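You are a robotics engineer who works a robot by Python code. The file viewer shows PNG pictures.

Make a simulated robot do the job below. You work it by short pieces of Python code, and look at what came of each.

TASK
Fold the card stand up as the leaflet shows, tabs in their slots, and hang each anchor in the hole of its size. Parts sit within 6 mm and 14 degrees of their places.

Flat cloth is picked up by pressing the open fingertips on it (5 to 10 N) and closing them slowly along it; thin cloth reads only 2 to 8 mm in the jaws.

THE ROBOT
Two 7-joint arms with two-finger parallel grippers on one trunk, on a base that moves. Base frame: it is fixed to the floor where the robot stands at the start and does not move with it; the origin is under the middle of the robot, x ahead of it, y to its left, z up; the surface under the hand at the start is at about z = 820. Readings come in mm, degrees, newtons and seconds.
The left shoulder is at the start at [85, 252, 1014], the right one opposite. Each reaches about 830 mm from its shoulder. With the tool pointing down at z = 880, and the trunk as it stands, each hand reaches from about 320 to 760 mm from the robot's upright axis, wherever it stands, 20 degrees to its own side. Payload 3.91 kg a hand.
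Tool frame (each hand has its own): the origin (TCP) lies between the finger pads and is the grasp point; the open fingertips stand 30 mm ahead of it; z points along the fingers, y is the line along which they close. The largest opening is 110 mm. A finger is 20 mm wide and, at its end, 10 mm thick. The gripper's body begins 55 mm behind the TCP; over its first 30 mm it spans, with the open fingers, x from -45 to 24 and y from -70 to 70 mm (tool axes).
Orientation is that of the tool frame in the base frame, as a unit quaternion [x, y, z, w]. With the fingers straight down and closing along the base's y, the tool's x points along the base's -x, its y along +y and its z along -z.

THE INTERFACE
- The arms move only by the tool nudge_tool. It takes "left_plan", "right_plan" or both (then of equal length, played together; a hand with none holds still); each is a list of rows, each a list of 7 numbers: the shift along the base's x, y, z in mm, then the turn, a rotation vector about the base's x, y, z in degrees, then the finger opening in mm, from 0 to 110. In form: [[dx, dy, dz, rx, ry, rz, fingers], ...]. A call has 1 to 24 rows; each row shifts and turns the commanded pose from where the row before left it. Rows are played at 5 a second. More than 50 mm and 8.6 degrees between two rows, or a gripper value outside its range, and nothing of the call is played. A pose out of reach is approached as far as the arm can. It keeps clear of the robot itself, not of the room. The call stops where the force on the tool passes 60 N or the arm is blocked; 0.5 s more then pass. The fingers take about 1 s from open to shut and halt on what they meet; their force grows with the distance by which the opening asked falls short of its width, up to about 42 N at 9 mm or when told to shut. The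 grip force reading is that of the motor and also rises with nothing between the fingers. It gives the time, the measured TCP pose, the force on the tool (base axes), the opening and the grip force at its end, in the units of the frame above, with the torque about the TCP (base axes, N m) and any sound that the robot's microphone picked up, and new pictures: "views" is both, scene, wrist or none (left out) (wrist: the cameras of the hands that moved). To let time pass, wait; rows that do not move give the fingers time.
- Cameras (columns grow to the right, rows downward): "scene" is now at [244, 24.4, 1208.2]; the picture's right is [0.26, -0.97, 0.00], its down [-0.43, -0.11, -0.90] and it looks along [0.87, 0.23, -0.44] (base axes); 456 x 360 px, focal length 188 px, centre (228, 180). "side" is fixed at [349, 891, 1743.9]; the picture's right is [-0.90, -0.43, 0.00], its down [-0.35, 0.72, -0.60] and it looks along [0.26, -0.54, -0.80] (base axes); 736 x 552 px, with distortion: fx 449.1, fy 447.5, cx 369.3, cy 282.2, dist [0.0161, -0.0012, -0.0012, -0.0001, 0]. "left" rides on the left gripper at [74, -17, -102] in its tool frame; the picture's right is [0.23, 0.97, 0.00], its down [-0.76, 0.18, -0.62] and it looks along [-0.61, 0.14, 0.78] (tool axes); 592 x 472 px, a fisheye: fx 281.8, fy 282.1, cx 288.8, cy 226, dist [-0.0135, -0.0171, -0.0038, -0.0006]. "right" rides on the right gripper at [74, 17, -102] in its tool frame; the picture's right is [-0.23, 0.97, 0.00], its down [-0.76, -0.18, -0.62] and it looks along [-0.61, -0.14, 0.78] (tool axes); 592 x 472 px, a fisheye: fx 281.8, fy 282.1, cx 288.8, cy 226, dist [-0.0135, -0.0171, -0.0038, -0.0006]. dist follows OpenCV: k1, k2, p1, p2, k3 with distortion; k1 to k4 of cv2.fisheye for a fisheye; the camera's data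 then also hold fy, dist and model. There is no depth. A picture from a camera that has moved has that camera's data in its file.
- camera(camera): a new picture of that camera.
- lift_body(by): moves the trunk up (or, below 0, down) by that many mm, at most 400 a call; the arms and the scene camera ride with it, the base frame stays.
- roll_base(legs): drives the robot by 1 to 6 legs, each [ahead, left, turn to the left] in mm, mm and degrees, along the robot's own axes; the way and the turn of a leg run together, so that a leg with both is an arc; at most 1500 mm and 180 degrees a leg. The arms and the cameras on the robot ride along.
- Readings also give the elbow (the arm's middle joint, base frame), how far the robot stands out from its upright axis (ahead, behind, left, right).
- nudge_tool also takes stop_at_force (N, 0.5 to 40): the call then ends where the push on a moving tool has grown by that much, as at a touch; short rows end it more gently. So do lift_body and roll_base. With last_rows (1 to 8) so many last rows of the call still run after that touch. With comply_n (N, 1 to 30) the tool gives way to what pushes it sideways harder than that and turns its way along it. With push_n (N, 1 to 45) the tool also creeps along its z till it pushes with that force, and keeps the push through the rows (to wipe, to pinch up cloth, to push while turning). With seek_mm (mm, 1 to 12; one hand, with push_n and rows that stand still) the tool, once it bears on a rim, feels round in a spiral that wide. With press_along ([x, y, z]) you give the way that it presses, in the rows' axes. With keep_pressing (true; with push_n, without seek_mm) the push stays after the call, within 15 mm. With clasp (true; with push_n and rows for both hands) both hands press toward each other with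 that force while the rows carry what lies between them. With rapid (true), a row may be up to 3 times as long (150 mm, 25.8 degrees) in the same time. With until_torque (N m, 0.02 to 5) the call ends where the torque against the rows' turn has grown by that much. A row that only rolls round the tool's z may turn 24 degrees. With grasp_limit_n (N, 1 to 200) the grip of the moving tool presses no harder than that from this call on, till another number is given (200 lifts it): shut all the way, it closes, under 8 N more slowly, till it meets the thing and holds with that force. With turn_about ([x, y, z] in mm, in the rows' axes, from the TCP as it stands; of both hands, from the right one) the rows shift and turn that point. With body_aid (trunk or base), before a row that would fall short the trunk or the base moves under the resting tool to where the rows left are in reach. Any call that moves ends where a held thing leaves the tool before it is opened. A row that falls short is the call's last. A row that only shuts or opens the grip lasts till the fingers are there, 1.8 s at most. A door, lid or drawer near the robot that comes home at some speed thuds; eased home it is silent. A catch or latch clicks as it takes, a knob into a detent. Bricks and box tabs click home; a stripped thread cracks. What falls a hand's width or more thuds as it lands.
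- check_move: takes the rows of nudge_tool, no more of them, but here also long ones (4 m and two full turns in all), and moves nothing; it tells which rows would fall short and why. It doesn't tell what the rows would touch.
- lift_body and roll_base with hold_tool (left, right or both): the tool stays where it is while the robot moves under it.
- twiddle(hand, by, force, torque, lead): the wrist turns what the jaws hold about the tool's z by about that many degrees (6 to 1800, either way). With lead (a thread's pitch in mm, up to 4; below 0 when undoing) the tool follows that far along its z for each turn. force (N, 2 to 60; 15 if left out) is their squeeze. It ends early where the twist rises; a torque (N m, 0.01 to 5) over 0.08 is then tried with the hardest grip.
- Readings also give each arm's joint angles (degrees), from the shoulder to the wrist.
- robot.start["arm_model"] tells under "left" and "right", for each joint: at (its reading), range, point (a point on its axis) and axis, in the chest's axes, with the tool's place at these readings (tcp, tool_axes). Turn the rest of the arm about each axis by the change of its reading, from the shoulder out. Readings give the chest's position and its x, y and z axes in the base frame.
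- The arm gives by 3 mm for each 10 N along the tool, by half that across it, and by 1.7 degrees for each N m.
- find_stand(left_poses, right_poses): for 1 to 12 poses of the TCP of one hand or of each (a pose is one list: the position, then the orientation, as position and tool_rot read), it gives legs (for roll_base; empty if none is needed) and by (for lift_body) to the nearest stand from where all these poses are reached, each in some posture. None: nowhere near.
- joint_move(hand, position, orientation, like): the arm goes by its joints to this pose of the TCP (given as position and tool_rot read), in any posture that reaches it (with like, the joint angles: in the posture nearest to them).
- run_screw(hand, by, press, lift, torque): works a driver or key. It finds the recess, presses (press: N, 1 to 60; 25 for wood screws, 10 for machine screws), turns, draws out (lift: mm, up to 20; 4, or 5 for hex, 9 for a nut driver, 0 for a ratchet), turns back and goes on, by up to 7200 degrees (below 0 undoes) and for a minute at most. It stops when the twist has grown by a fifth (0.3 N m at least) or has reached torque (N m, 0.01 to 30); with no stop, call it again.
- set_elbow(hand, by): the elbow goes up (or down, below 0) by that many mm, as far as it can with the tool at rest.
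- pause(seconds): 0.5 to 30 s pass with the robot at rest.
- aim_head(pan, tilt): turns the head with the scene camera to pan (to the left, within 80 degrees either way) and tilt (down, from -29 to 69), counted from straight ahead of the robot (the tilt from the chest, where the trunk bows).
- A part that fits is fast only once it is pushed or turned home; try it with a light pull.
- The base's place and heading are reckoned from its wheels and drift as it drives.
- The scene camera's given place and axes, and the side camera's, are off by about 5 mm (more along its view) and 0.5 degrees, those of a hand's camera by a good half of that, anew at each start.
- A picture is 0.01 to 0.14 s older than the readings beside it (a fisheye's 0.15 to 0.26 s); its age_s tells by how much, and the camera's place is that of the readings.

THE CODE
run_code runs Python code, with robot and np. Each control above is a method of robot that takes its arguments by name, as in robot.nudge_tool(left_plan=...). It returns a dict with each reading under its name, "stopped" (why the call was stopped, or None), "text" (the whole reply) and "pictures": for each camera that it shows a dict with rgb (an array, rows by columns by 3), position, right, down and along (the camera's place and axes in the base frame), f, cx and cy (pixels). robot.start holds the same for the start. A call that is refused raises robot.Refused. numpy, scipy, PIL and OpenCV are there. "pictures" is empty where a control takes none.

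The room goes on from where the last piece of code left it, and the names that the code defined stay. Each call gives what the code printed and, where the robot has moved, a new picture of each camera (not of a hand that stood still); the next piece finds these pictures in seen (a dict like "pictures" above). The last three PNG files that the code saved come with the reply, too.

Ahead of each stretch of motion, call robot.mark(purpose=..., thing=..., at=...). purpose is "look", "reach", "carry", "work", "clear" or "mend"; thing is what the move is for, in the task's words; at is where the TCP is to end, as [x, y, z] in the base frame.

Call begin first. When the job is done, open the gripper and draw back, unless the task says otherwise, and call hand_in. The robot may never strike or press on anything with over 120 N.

Request:
begin()

```text
The code runs in /workdir/runs/start0.
clock: 0.0
left_position: [375.4, 308.6, 1096.5]
left_tool_rot: [0.0, 1.0, 0.0, 0.0]
left_contact_force: [-0.8, 0.2, 0.2]
left_moment: [0.03, 0.0, 0.01]
left_grip_width: 110.1
left_grasp_force: 0.0
left_joint angles: [168.2, 61.8, -89.9, 113.5, 126.5, -115.2, 60.2]
left_elbow: [218.2, 533.9, 1139.6]
right_position: [418.5, -110.6, 1135.1]
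right_tool_rot: [0.001, 1.0, 0.0, 0.001]
right_contact_force: [1.1, 0.8, -0.4]
right_moment: [0.0, 0.0, 0.0]
right_grip_width: 110.1
right_grasp_force: 0.0
right_joint angles: [155.5, 26.3, -73.0, 95.0, 123.1, -115.2, 80.6]
right_elbow: [346.1, -379.0, 1179.1]
trunk travel left (down, up): [-274.0, 241.0]
robot x, y, heading: [1.1, -0.4, -0.0]
stands out: [464.0, 319.0, 598.0, 446.0]
chest position: [68.2, 0.7, 1026.0]
chest axes: [[0.8193, 0.0, -0.5734], [0.0, 1.0, 0.0], [0.5734, 0.0, 0.8193]]
head pan, tilt: [14.9, 26.3]
at 0 s; pictures: scene, right, left, side
```

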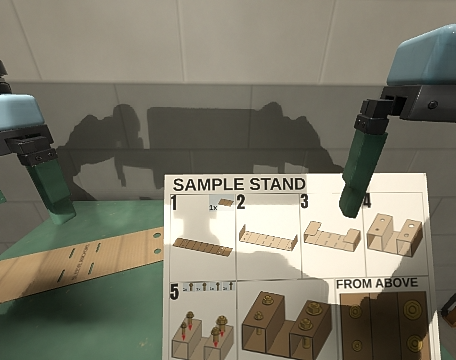

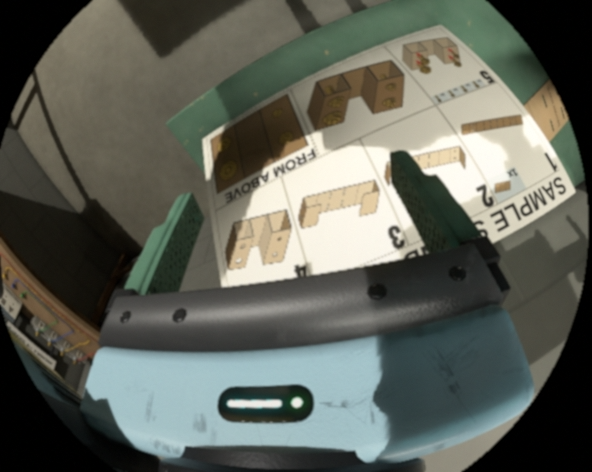

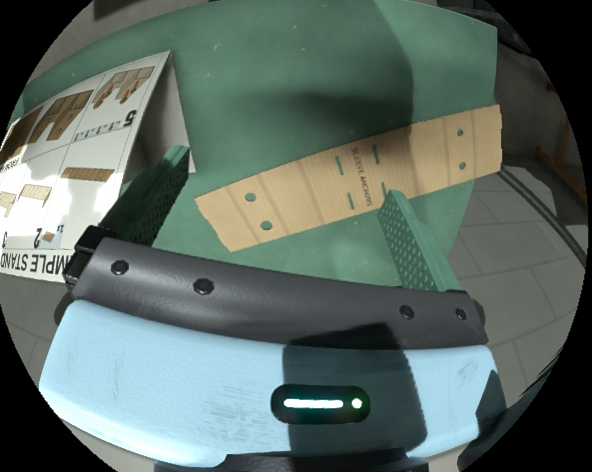

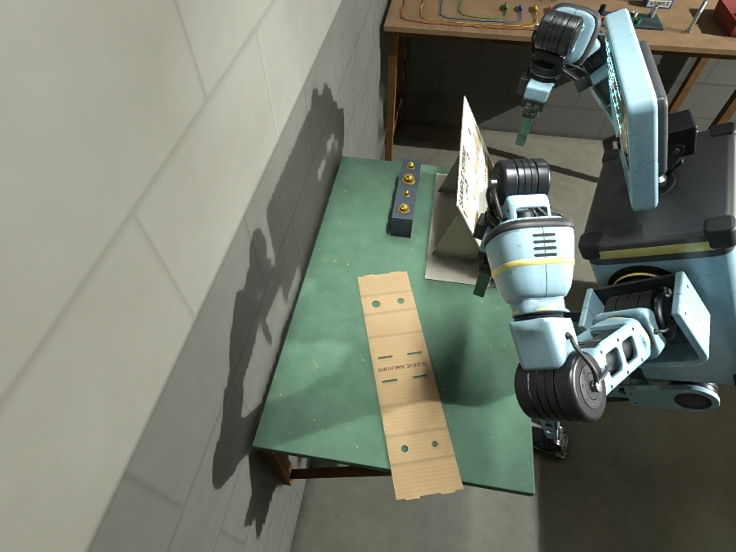

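```python
from PIL import Image
import cv2, os
print(os.getcwd())
P=robot.start['pictures']
for k,v in P.items():
    print(k,{a:(b if a!='rgb' else b.shape) for a,b in v.items()})
def crop(p,box,s,name):
    im=Image.fromarray(p['rgb']).crop(box)
    im=im.resize((int(im.width*s),int(im.height*s)),Image.LANCZOS)
    im.save(name)
crop(P['scene'],(150,160,456,360),4,'a.png')
crop(P['right'],(190,10,592,300),3,'b.png')
crop(P['side'],(320,130,520,510),3,'c.png')
print({k:v for k,v in robot.start.items() if k!='pictures'})
```

```text
/workdir/runs/start0
scene {'position': array([ 244. ,   24.4, 1208.2]), 'right': array([ 0.2564, -0.9666,  0.    ]), 'down': array([-0.429 , -0.1138, -0.8961]), 'along': array([ 0.8662,  0.2297, -0.4438]), 'f': 188.2, 'cx': 228.0, 'cy': 180.0, 'age_s': 0.047, 'rgb': (360, 456, 3)}
right {'position': array([ 343.2,  -94.7, 1238.2]), 'right': array([ 0.2281,  0.9736, -0.0011]), 'down': array([ 0.7614, -0.1777,  0.6235]), 'along': array([ 0.6068, -0.1431, -0.7819]), 'f': 281.8, 'cx': 288.8, 'cy': 226.0, 'fy': 282.1, 'dist': array([-0.0135, -0.0171, -0.0038, -0.0006]), 'model': 'fisheye', 'age_s': 0.214, 'rgb': (472, 592, 3)}
left {'position': array([ 302.7,  291.8, 1198.6]), 'right': array([-2.276e-01,  9.737e-01, -1.000e-04]), 'down': array([0.7622, 0.1783, 0.6222]), 'along': array([ 0.6059,  0.1416, -0.7828]), 'f': 281.8, 'cx': 288.8, 'cy': 226.0, 'fy': 282.1, 'dist': array([-0.0135, -0.0171, -0.0038, -0.0006]), 'model': 'fisheye', 'age_s': 0.176, 'rgb': (472, 592, 3)}
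side {'position': array([ 349. ,  891. , 1743.9]), 'right': array([-0.9013, -0.4332,  0.    ]), 'down': array([-0.347 ,  0.722 , -0.5985]), 'along': array([ 0.2593, -0.5394, -0.8011]), 'f': 449.1, 'cx': 369.3, 'cy': 282.2, 'fy': 447.5, 'dist': array([ 0.0161, -0.0012, -0.0012, -0.0001,  0.    ]), 'model': 'radial', 'age_s': 0.022, 'rgb': (552, 736, 3)}
{'stopped': None, 'text': 'clock: 0.0\nleft_position: [375.4, 308.6, 1096.5]\nleft_tool_rot: [0.0, 1.0, 0.0, 0.0]\nleft_contact_force: [-0.8, 0.2, 0.2]\nleft_moment: [0.03, 0.0, 0.01]\nleft_grip_width: 110.1\nleft_grasp_force: 0.0\nleft_joint angles: [168.2, 61.8, -89.9, 113.5, 126.5, -115.2, 60.2]\nleft_elbow: [218.2, 533.9, 1139.6]\nright_position: [418.5, -110.6, 1135.1]\nright_tool_rot: [0.001, 1.0, 0.0, 0.001]\nright_contact_force: [1.1, 0.8, -0.4]\nright_moment: [0.0, 0.0, 0.0]\nright_grip_width: 110.1\nright_grasp_force: 0.0\nright_joint angles: [155.5, 26.3, -73.0, 95.0, 123.1, -115.2, 80.6]\nright_elbow: [346.1, -379.0, 1179.1]\ntrunk travel left (down, up): [-274.0, 241.0]\nrobot x, y, heading: [1.1, -0.4, -0.0]\nstands out: [464.0, 319.0, 598.0, 446.0]\nchest position: [68.2, 0.7, 1026.0]\nchest axes: [[0.8193, 0.0, -0.5734], [0.0, 1.0, 0.0], [0.5734, 0.0, 0.8193]]\nhead pan, tilt: [14.9, 26.3]', 'clock': 0.0, 'left_position': [375.4, 308.6, 1096.5], 'left_tool_rot': [0.0, 1.0, 0.0, 0.0], 'left_contact_force': [-0.8, 0.2, 0.2], 'left_moment': [0.03, 0.0, 0.01], 'left_grip_width': 110.1, 'left_grasp_force': 0.0, 'left_joint angles': [168.2, 61.8, -89.9, 113.5, 126.5, -115.2, 60.2], 'left_elbow': [218.2, 533.9, 1139.6], 'right_position': [418.5, -110.6, 1135.1], 'right_tool_rot': [0.001, 1.0, 0.0, 0.001], 'right_contact_force': [1.1, 0.8, -0.4], 'right_moment': [0.0, 0.0, 0.0], 'right_grip_width': 110.1, 'right_grasp_force':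 0.0, 'right_joint angles': [155.5, 26.3, -73.0, 95.0, 123.1, -115.2, 80.6], 'right_elbow': [346.1, -379.0, 1179.1], 'trunk travel left (down, up)': [-274.0, 241.0], 'robot x, y, heading': [1.1, -0.4, -0.0], 'stands out': [464.0, 319.0, 598.0, 446.0], 'chest position': [68.2, 0.7, 1026.0], 'chest axes': [[0.8193, 0.0, -0.5734], [0.0, 1.0, 0.0], [0.5734, 0.0, 0.8193]], 'head pan, tilt': [14.9, 26.3], 'arm_model': {'left': {'at': [168.16, 61.77, -89.86, 113.49, 126.47, -115.17, 60.2], 'range': [[-66.0, 170.0], [-23.0, 147.0], [-147.0, 147.0], [2.0, 144.0], [-164.0, 164.0], [-115.0, 115.0], [-172.0, 172.0]], 'point': [[20.0, 182.0, 0.0], [20.0, 252.0, 0.0], [29.7, 340.0, 46.2], [57.7, 531.0, 180.0], [74.8, 472.4, 262.7], [100.9, 308.4, 389.4], [132.4, 308.4, 344.3]], 'axis': [[0.0, -1.0, 0.0], [-0.9787, 0.0, 0.2052], [-0.0971, -0.881, -0.463], [0.9791, -0.0011, -0.2032], [-0.125, 0.785, -0.6067], [-0.7108, -0.4975, -0.4973], [-0.5733, 0.0002, 0.8193]], 'slides': [False, False, False, False, False, False, False], 'tcp': [209.8, 308.4, 233.7], 'tool_axes': [[-0.8193, -0.0006, -0.5733], [-0.0004, 1.0, -0.0005], [0.5733, -0.0002, -0.8193]]}, 'right': {'at': [155.5, 26.3, -73.01, 95.03, 123.09, -115.16, 80.63], 'range': [[-66.0, 170.0], [-23.0, 147.0], [-147.0, 147.0], [2.0, 144.0], [-164.0, 164.0], [-115.0, 115.0], [-172.0, 172.0]], 'point': [[20.0, -182.0, 0.0], [20.0, -252.0, 0.0], [57.1, -296.2, 81.4], [141.0, -373.7, 286.7], [139.8, -297.0, 355.0], [114.2, -110.4, 445.5], [145.8, -110.4, 400.5]], 'axis': [[0.0, -1.0, 0.0], [0.91, 0.0, -0.4146], [0.3717, -0.4431, 0.8158], [-0.924, -0.262, 0.2787], [-0.1225, 0.8929, 0.4334], [0.808, -0.1639, 0.5659], [0.5737, 0.0001, -0.8191]], 'slides': [False, False, False, False, False, False, False], 'tcp': [223.2, -110.4, 289.9], 'tool_axes':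 [[-0.8191, 0.0011, -0.5737], [0.0008, 1.0, 0.0007], [0.5737, 0.0001, -0.8191]]}}}
at 0 s; pictures: a.png, b.png, c.png
```

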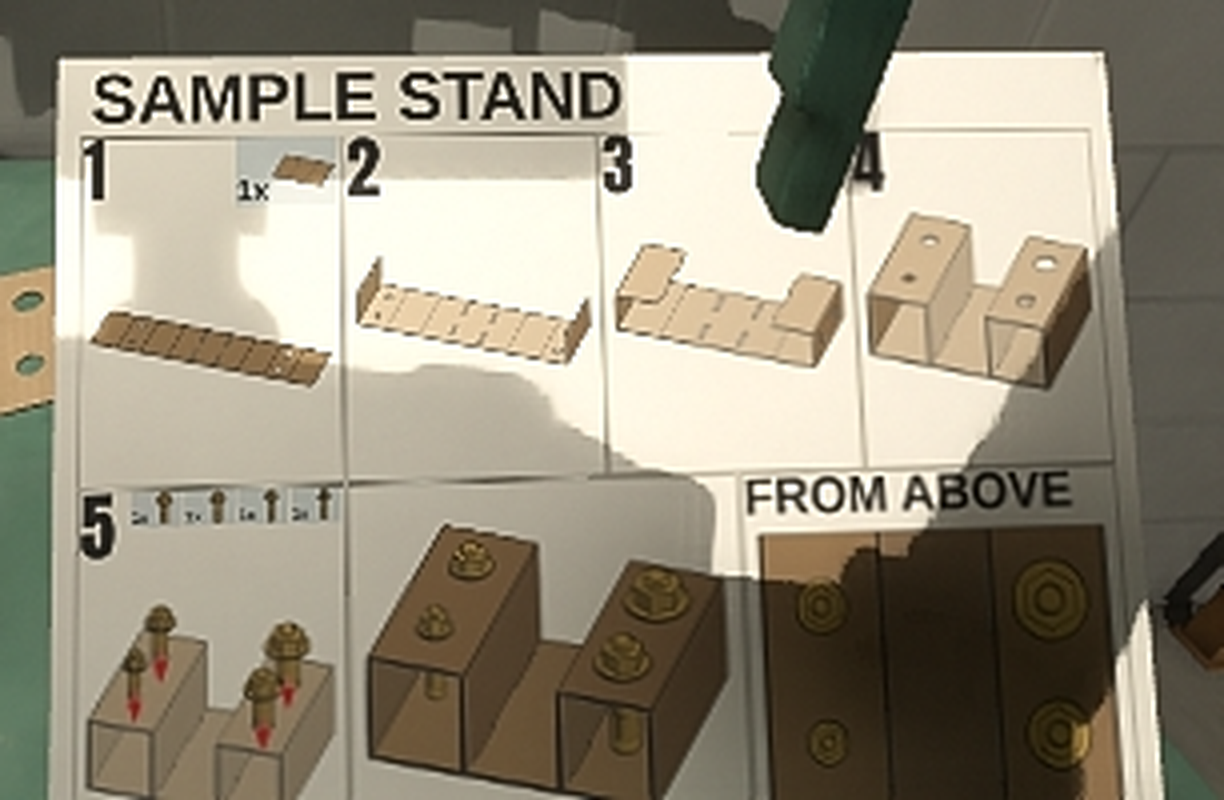

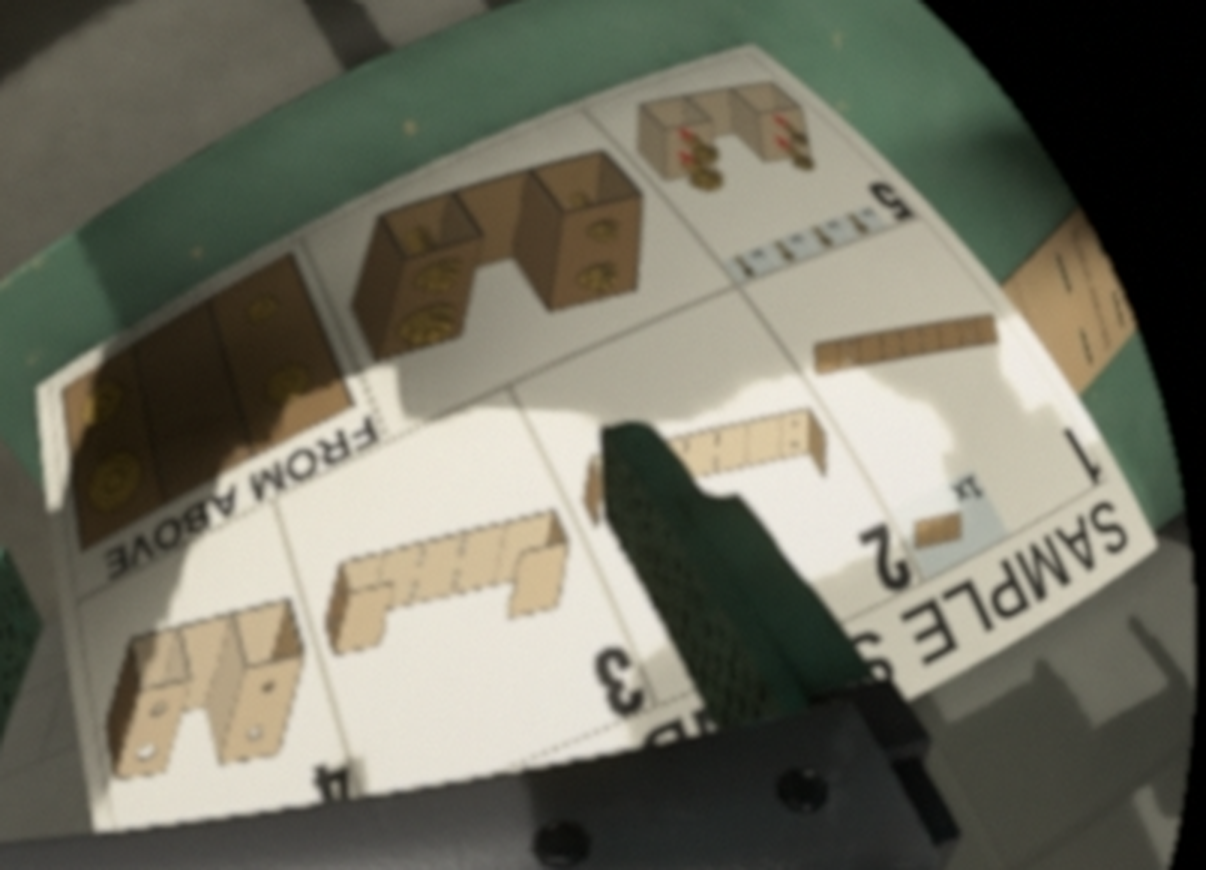

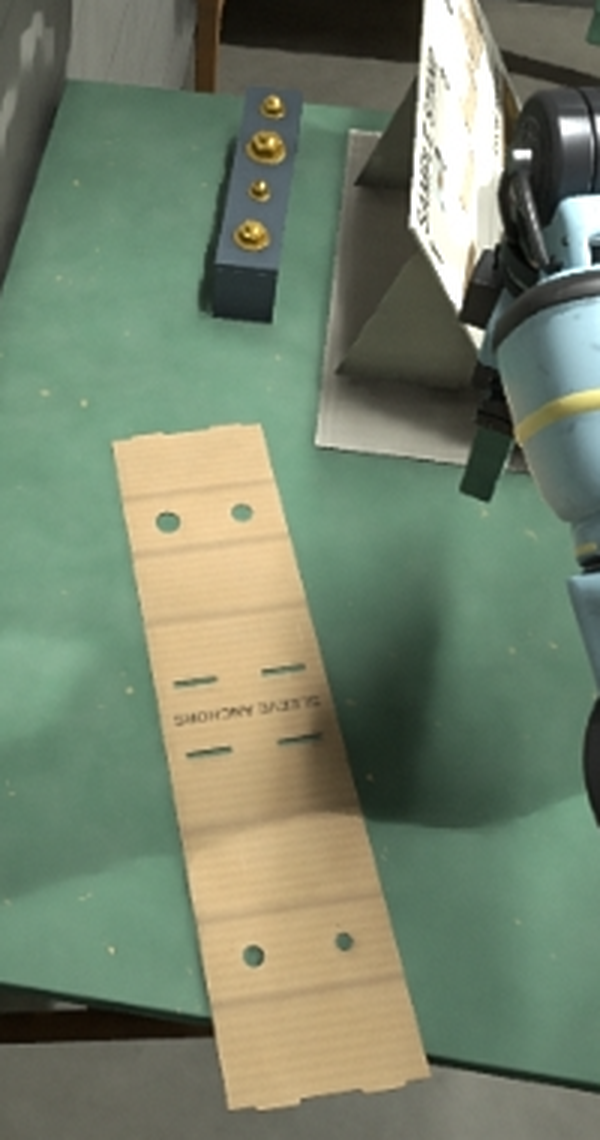

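```python
from scipy.spatial.transform import Rotation as Rot
from PIL import ImageDraw
def Kof(p): return np.array([[p['f'],0,p['cx']],[0,p.get('fy',p['f']),p['cy']],[0,0,1.]])
def Rof(p): return np.array([p['right'],p['down'],p['along']],float)
def proj(p,X):
    X=np.asarray(X,float).reshape(-1,3)
    c=(X-p['position'])@Rof(p).T
    f=p['f'];fy=p.get('fy',f)
    if p.get('model')=='fisheye':
        r=np.hypot(c[:,0],c[:,1]); th=np.arctan2(r,c[:,2]); k=p['dist']
        td=th*(1+k[0]*th**2+k[1]*th**4+k[2]*th**6+k[3]*th**8)
        s=td/np.maximum(r,1e-9)
        u=np.stack([f*c[:,0]*s+p['cx'],fy*c[:,1]*s+p['cy']],1)
        u[th>1.45]=-1e4
        return u
    x=c[:,0]/c[:,2];y=c[:,1]/c[:,2]
    if 'dist' in p:
        k1,k2,p1,p2,k3=p['dist'];r2=x*x+y*y;d=1+k1*r2+k2*r2**2+k3*r2**3
        x,y=x*d+2*p1*x*y+p2*(r2+2*x*x),y*d+p1*(r2+2*y*y)+2*p2*x*y
    u=np.stack([f*x+p['cx'],fy*y+p['cy']],1)
    u[c[:,2]<=0]=-1e4
    return u
def ray(p,uv):
    uv=np.asarray(uv,float).reshape(-1,2)
    if p.get('model')=='fisheye':
        x=(uv[:,0]-p['cx'])/p['f'];y=(uv[:,1]-p['cy'])/p['fy'];td=np.hypot(x,y);th=td.copy();k=p['dist']
        for i in range(30):
            g=th*(1+k[0]*th**2+k[1]*th**4+k[2]*th**6+k[3]*th**8)-td
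            dg=1+3*k[0]*th**2+5*k[1]*th**4+7*k[2]*th**6+9*k[3]*th**8
            th-=g/dg
        s=np.sin(th)/np.maximum(td,1e-9)
        d=np.stack([x*s,y*s,np.cos(th)],1)
    else:
        n=cv2.undistortPoints(uv.reshape(-1,1,2),Kof(p),np.array(p.get('dist',np.zeros(5)),float)).reshape(-1,2)
        d=np.c_[n,np.ones(len(n))]
    d=d@Rof(p)
    return d/np.linalg.norm(d,axis=1,keepdims=True)
def onz(p,uv,z):
    d=ray(p,uv);t=(z-p['position'][2])/d[:,2]
    return p['position']+d*t[:,None]
def tri(obs):
    A=np.zeros((3,3));b=np.zeros(3)
    L=[]
    for p,uv in obs:
        d=ray(p,uv)[0];M=np.eye(3)-np.outer(d,d);A+=M;b+=M@p['position'];L.append((M,p['position']))
    X=np.linalg.solve(A,b)
    return X,[float(np.linalg.norm(M@(X-o))) for M,o in L]
def ortho(p,xr,yr,z,s,name=None,grid=50):
    # picture: up = +x, left = +y
    xs=np.arange(xr[1],xr[0],-1/s);ys=np.arange(yr[1],yr[0],-1/s)
    XX,YY=np.meshgrid(xs,ys,indexing='ij')
    u=proj(p,np.c_[XX.ravel(),YY.ravel(),np.full(XX.size,z)]).astype(np.float32).reshape(len(xs),len(ys),2)
    im=cv2.remap(p['rgb'],u[...,0],u[...,1],cv2.INTER_CUBIC)
    im=Image.fromarray(im)
    if grid:
        d=ImageDraw.Draw(im,'RGBA')
        for x in range(int(np.ceil(xr[0]/grid))*grid,int(xr[1]),grid):
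            d.line([(0,(xr[1]-x)*s),(im.width,(xr[1]-x)*s)],fill=(255,0,0,70));d.text((2,(xr[1]-x)*s),str(x),fill=(255,255,0,255))
        for y in range(int(np.ceil(yr[0]/grid))*grid,int(yr[1]),grid):
            d.line([((yr[1]-y)*s,0),((yr[1]-y)*s,im.height)],fill=(255,0,0,70));d.text(((yr[1]-y)*s+2,2),str(y),fill=(255,255,0,255))
    if name: im.save(name)
    return im
np.set_printoptions(precision=1,suppress=True,linewidth=150)
ortho(P['side'],(250,900),(-350,800),820,1.3,'a.png')
ortho(P['left'],(250,900),(-350,800),820,1.3,'b.png')
ortho(P['scene'],(250,900),(-350,800),820,1.3,'c.png')
for a,b in [((376,304),(266,225.5)),((400.7,300.7),(250.5,197)),((404.5,448.5),(462,166)),((434.7,444),(460.5,132.5))]:
    print(tri([(P['side'],a),(P['left'],b)]))
```

```text
(array([604.1, 322. , 819.1]), [0.1502143586265653, 0.15021435862631954])
(array([552.5, 287. , 819.6]), [0.19146097501660075, 0.19146097501653214])
(array([402.8, 615.7, 820.8]), [0.2925997516925139, 0.29259975169238317])
(array([350.8, 581.1, 820.9]), [0.8610061020470987, 0.8610061020470557])
at 0 s; pictures: a.png, b.png, c.png
```

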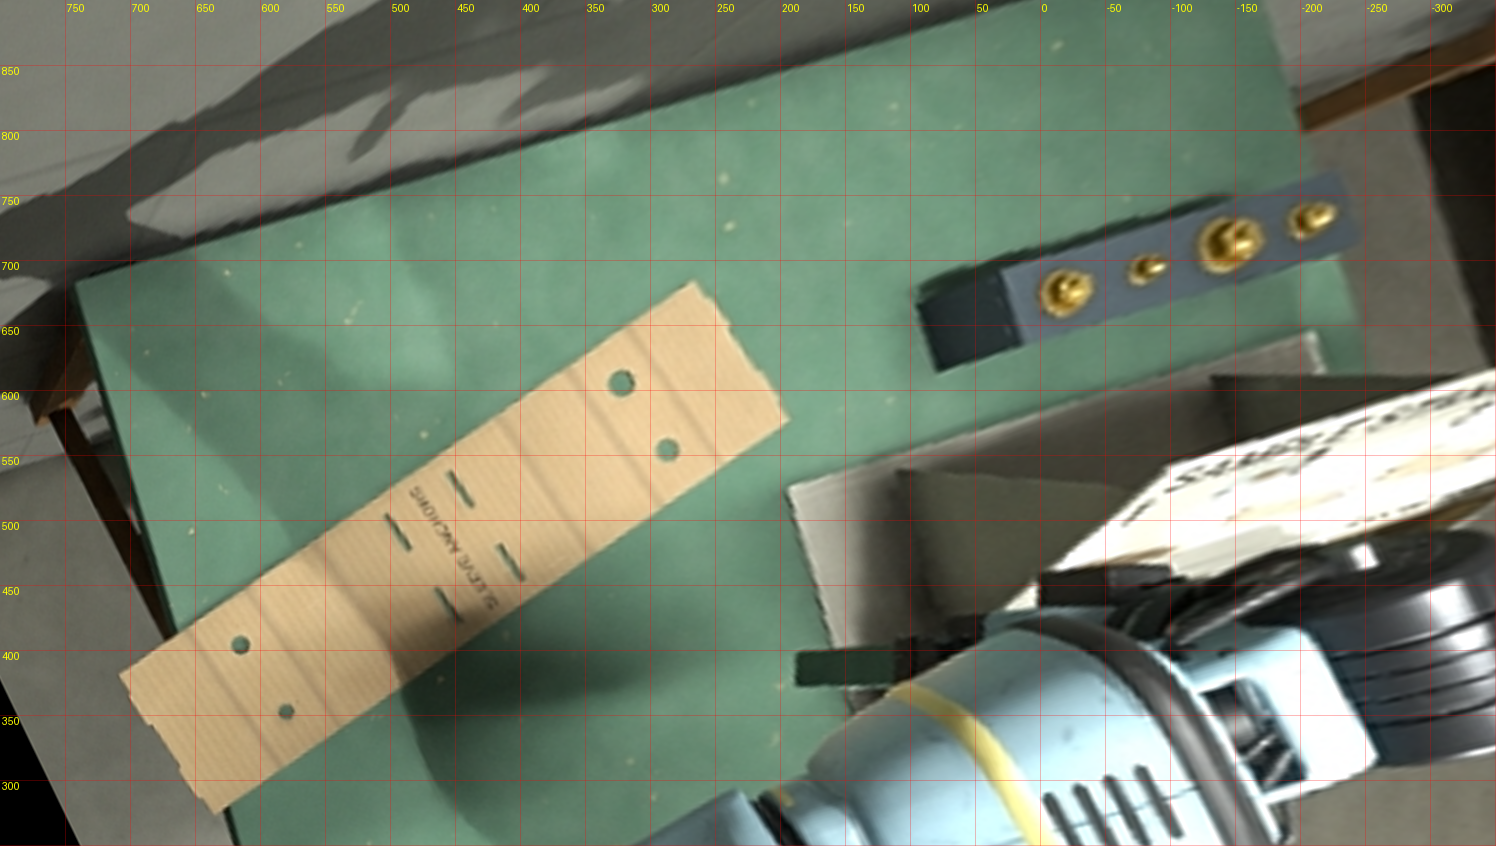

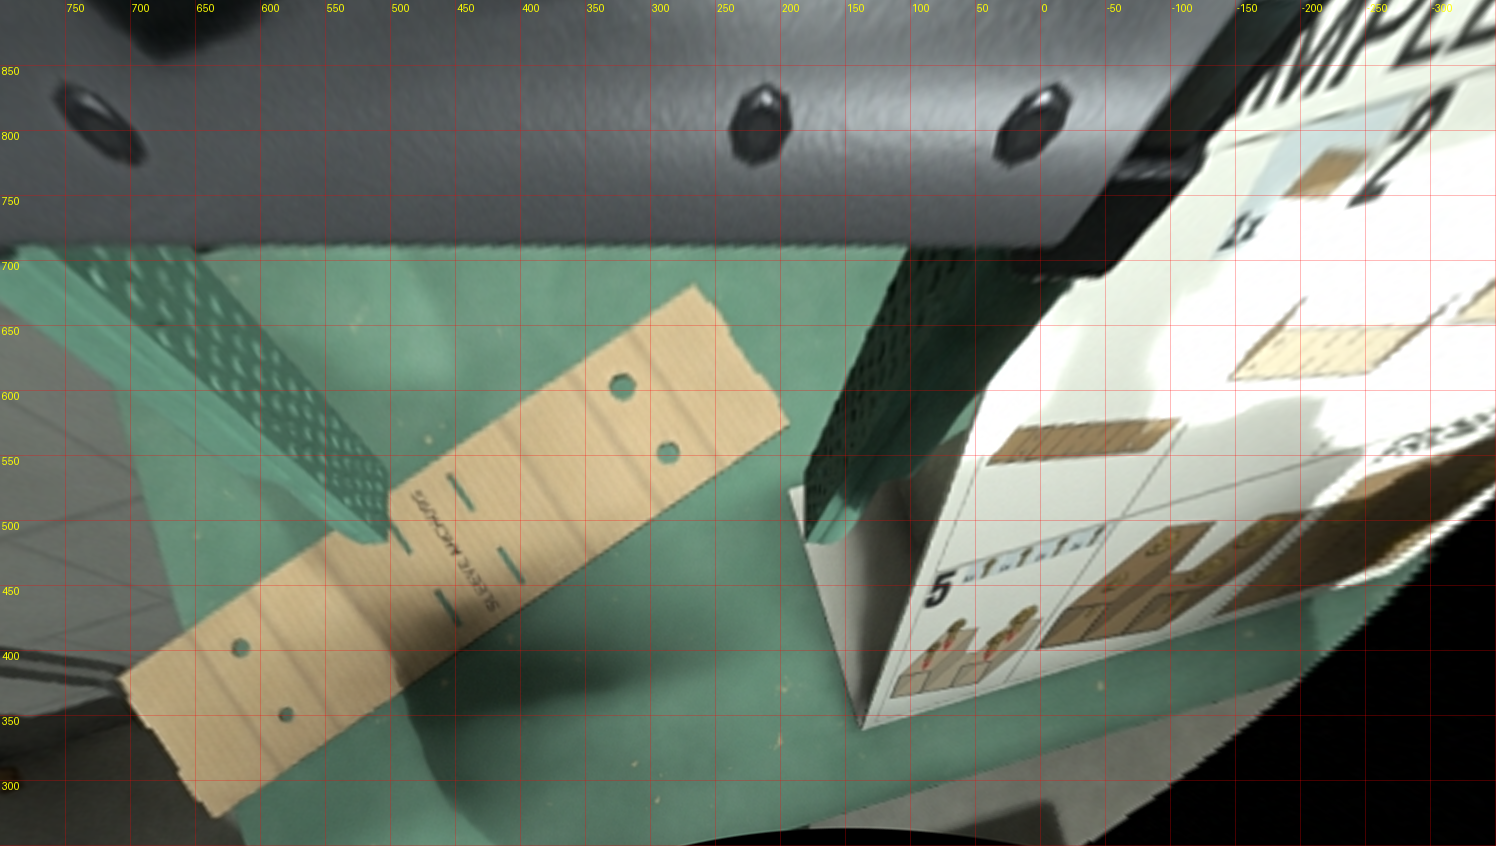

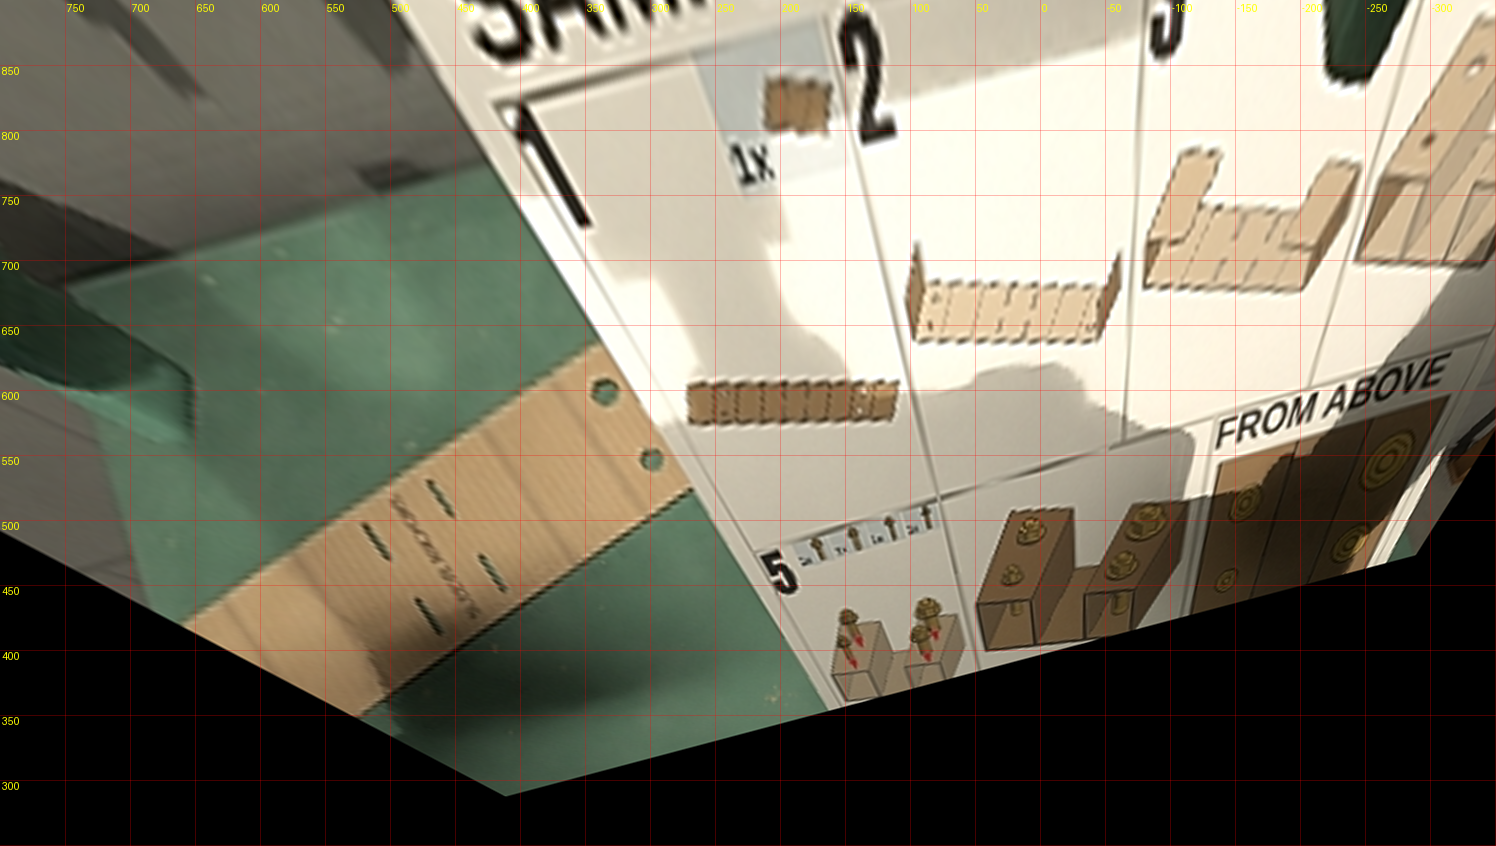

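```python
def cam(name,n=6):
    ps=[robot.camera(camera=name)['pictures'][name] for i in range(n)]
    p=dict(ps[-1]);p['rgb']=np.mean([q['rgb'].astype(float) for q in ps],0).round().astype(np.uint8)
    return p
S0=cam('side',10);L0=cam('left',10);C0=cam('scene',10);R0=cam('right',10)
H=np.array([[604.1,322],[552.5,287],[402.8,615.7],[350.8,581.1]])
c=H.mean(0);u=(H[2]+H[3]-H[0]-H[1])/2;print(np.linalg.norm(u));u/=np.linalg.norm(u);v=np.array([u[1],-u[0]])
print(c,u*100,v*100,np.degrees(np.arctan2(v[1],v[0])))
def plane(p,o,a,b,ar,br,s,name=None,grid=10,gain=1):
    # picture right = a, picture up = b
    A=np.arange(ar[0],ar[1],1/s);B=np.arange(br[1],br[0],-1/s)
    BB,AA=np.meshgrid(B,A,indexing='ij')
    X=np.asarray(o,float)+AA[...,None]*np.asarray(a)+BB[...,None]*np.asarray(b)
    w=proj(p,X.reshape(-1,3)).astype(np.float32).reshape(len(B),len(A),2)
    im=cv2.remap(p['rgb'],w[...,0],w[...,1],cv2.INTER_CUBIC)
    if gain!=1: im=np.clip(im*float(gain),0,255).astype(np.uint8)
    im=Image.fromarray(im)
    if grid:
        d=ImageDraw.Draw(im,'RGBA')
        for x in range(int(np.ceil(ar[0]/grid))*grid,int(ar[1]),grid):
            big=x%(5*grid)==0
            d.line([((x-ar[0])*s,0),((x-ar[0])*s,im.height if big else 12)],fill=(255,0,0,70 if big else 255))
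            if big:d.text(((x-ar[0])*s+2,14),str(x),fill=(255,255,0,255))
        for y in range(int(np.ceil(br[0]/grid))*grid,int(br[1]),grid):
            big=y%(5*grid)==0
            d.line([(0,(br[1]-y)*s),(im.width if big else 12,(br[1]-y)*s)],fill=(255,0,0,70 if big else 255))
            if big:d.text((14,(br[1]-y)*s),str(y),fill=(255,255,0,255))
    if name: im.save(name)
    return im
U0=np.r_[u,0];V0=np.r_[v,0];O0=np.r_[c,820]
def stack(ims,name,horiz=False):
    if horiz:
        o=Image.new('RGB',(sum(i.width for i in ims),max(i.height for i in ims)));x=0
        for i in ims:o.paste(i,(x,0));x+=i.width
    else:
        o=Image.new('RGB',(max(i.width for i in ims),sum(i.height for i in ims)));y=0
        for i in ims:o.paste(i,(0,y));y+=i.height
    o.save(name)
stack([plane(p,O0,-U0,V0,(-290,10),(-80,80),4.5) for p in (S0,L0)],'a.png')
stack([plane(p,O0,-U0,V0,(-10,290),(-80,80),4.5) for p in (S0,L0)],'b.png')
crop(C0,(160,185,440,275),6,'c.png')
```

```text
356.34177414386886
[477.5 451.5] [-56.5  82.5] [82.5 56.5] 34.434821654159656
at 0 s; pictures: a.png, b.png, c.png
```

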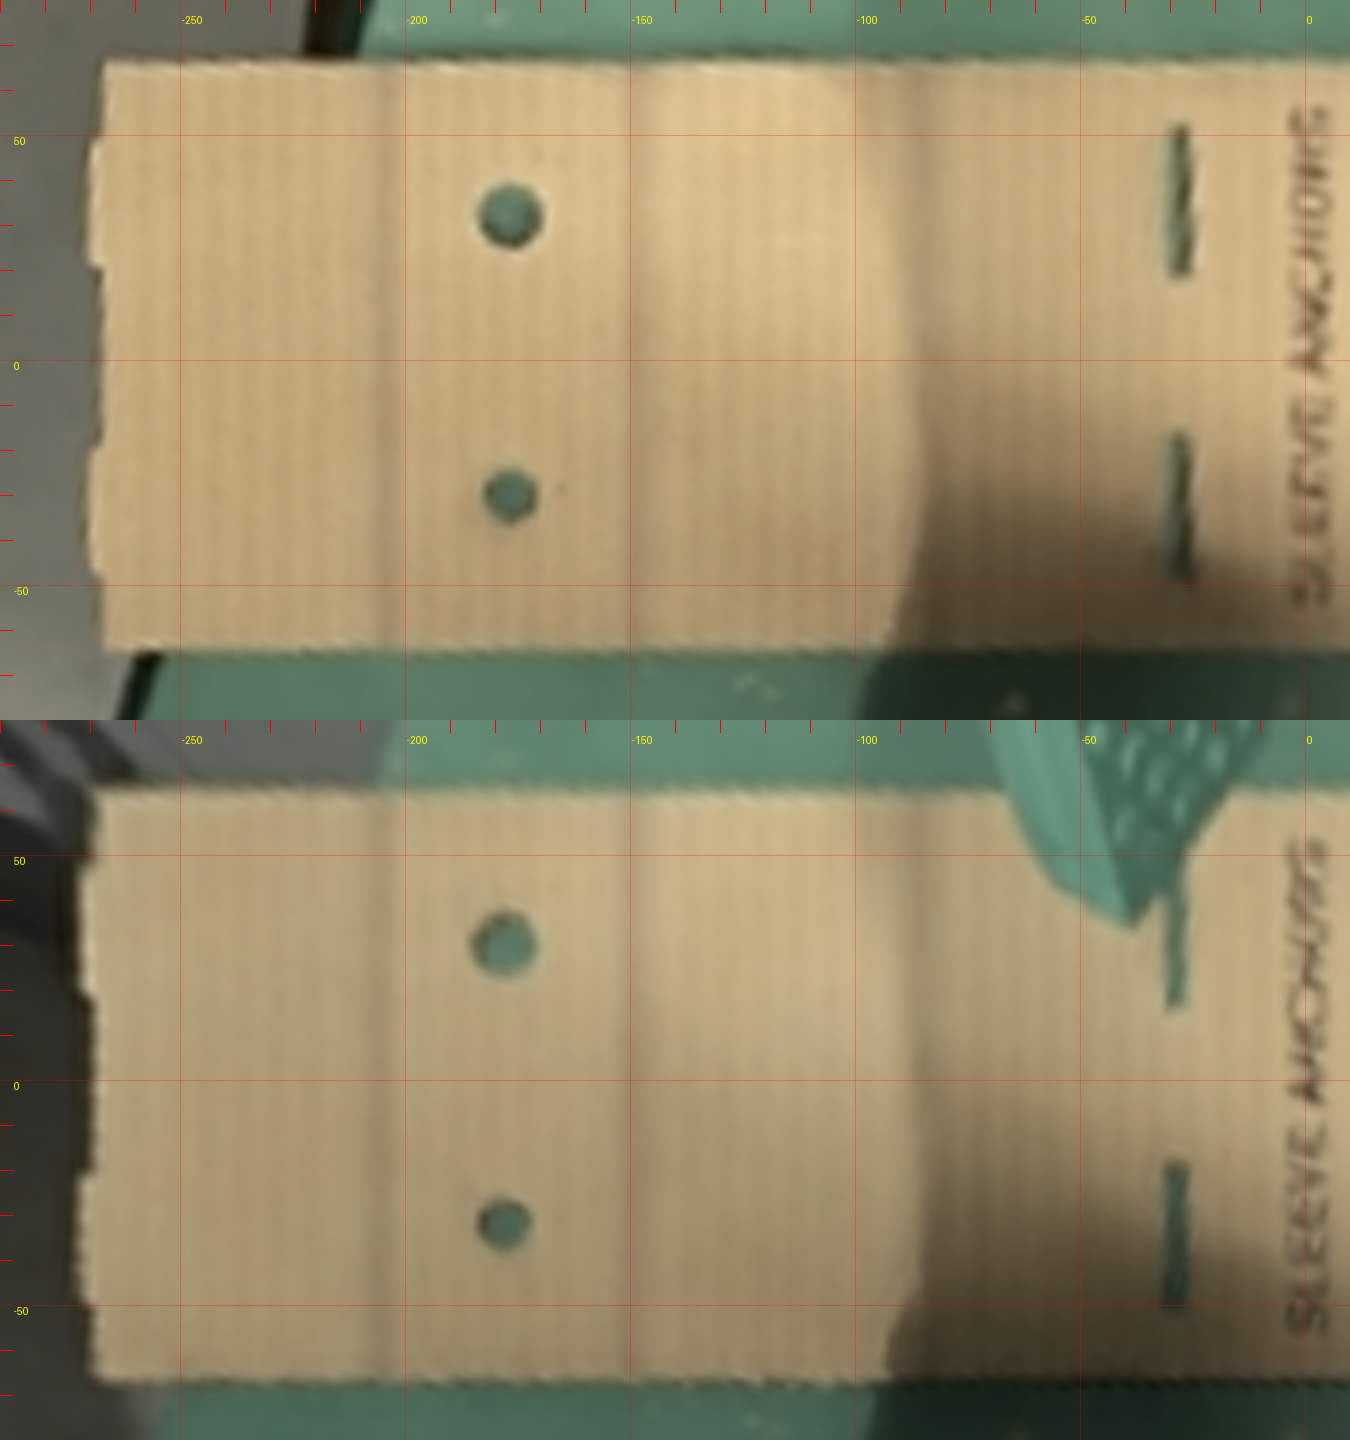

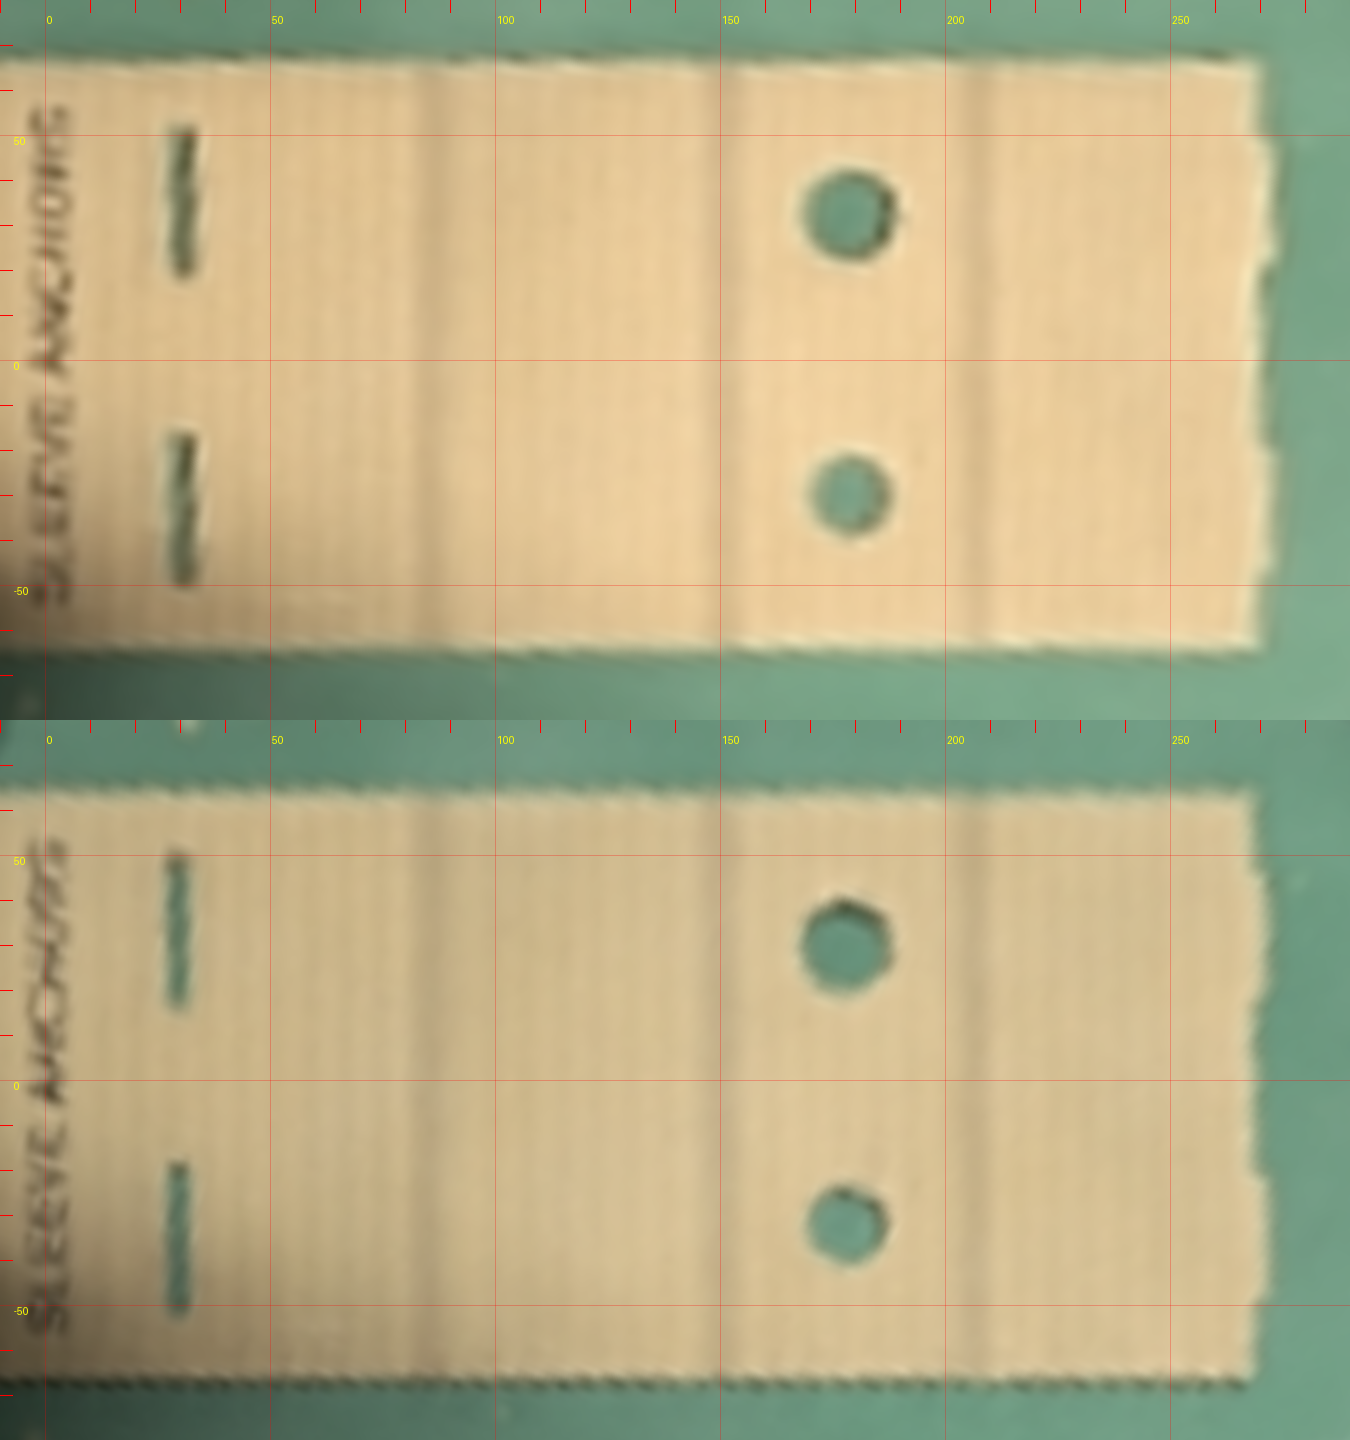

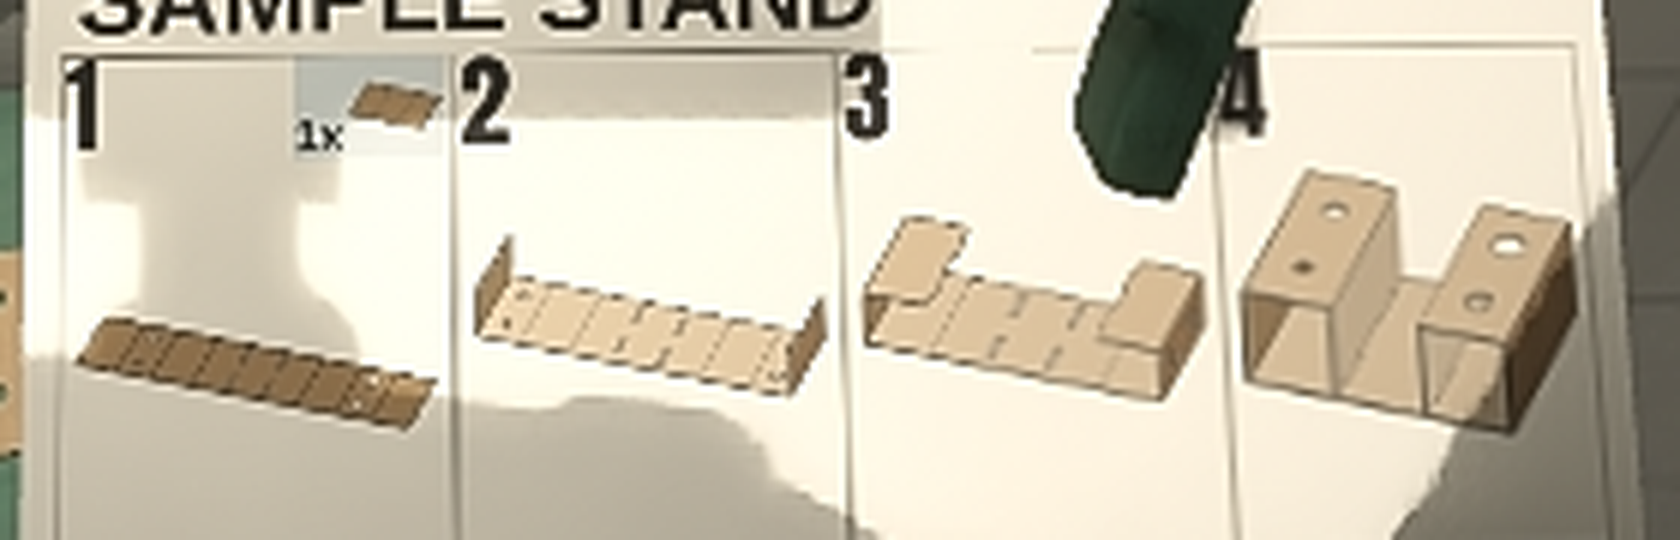

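```python
crop(S0,(400,380,600,530),6,'a.png')
crop(S0,(380,85,520,295),6,'b.png')
ortho(S0,(-900,900),(-900,1400),0,0.55,'c.png',grid=200)
print('easel top L',tri([(C0,(164.3,174.3)),(S0,(457,206)),(R0,(575,192))]))
print('easel top R',tri([(C0,(426,173)),(S0,(464,96))]))
print('corners',onz(S0,[(533.5,493),(253,446),(342,156.5),(531,420),(425.5,278),(436,173)],818))
```

```text
easel top L (array([ 484.3,  188.8, 1083.7]), [4.53256884600133, 1.9624728405176473, 4.451328700768902])
easel top R (array([ 605. , -221.5, 1080.4]), [0.9654950437321711, 0.9654950437320463])
corners [[ 150.7  584.5  818. ]
 [ 680.7  742.4  818. ]
 [ 950.1 -154.9  818. ]
 [ 188.3  446.4  818. ]
 [ 523.3  192.2  818. ]
 [ 645.9 -210.1  818. ]]
at 0 s; pictures: a.png, b.png, c.png
```

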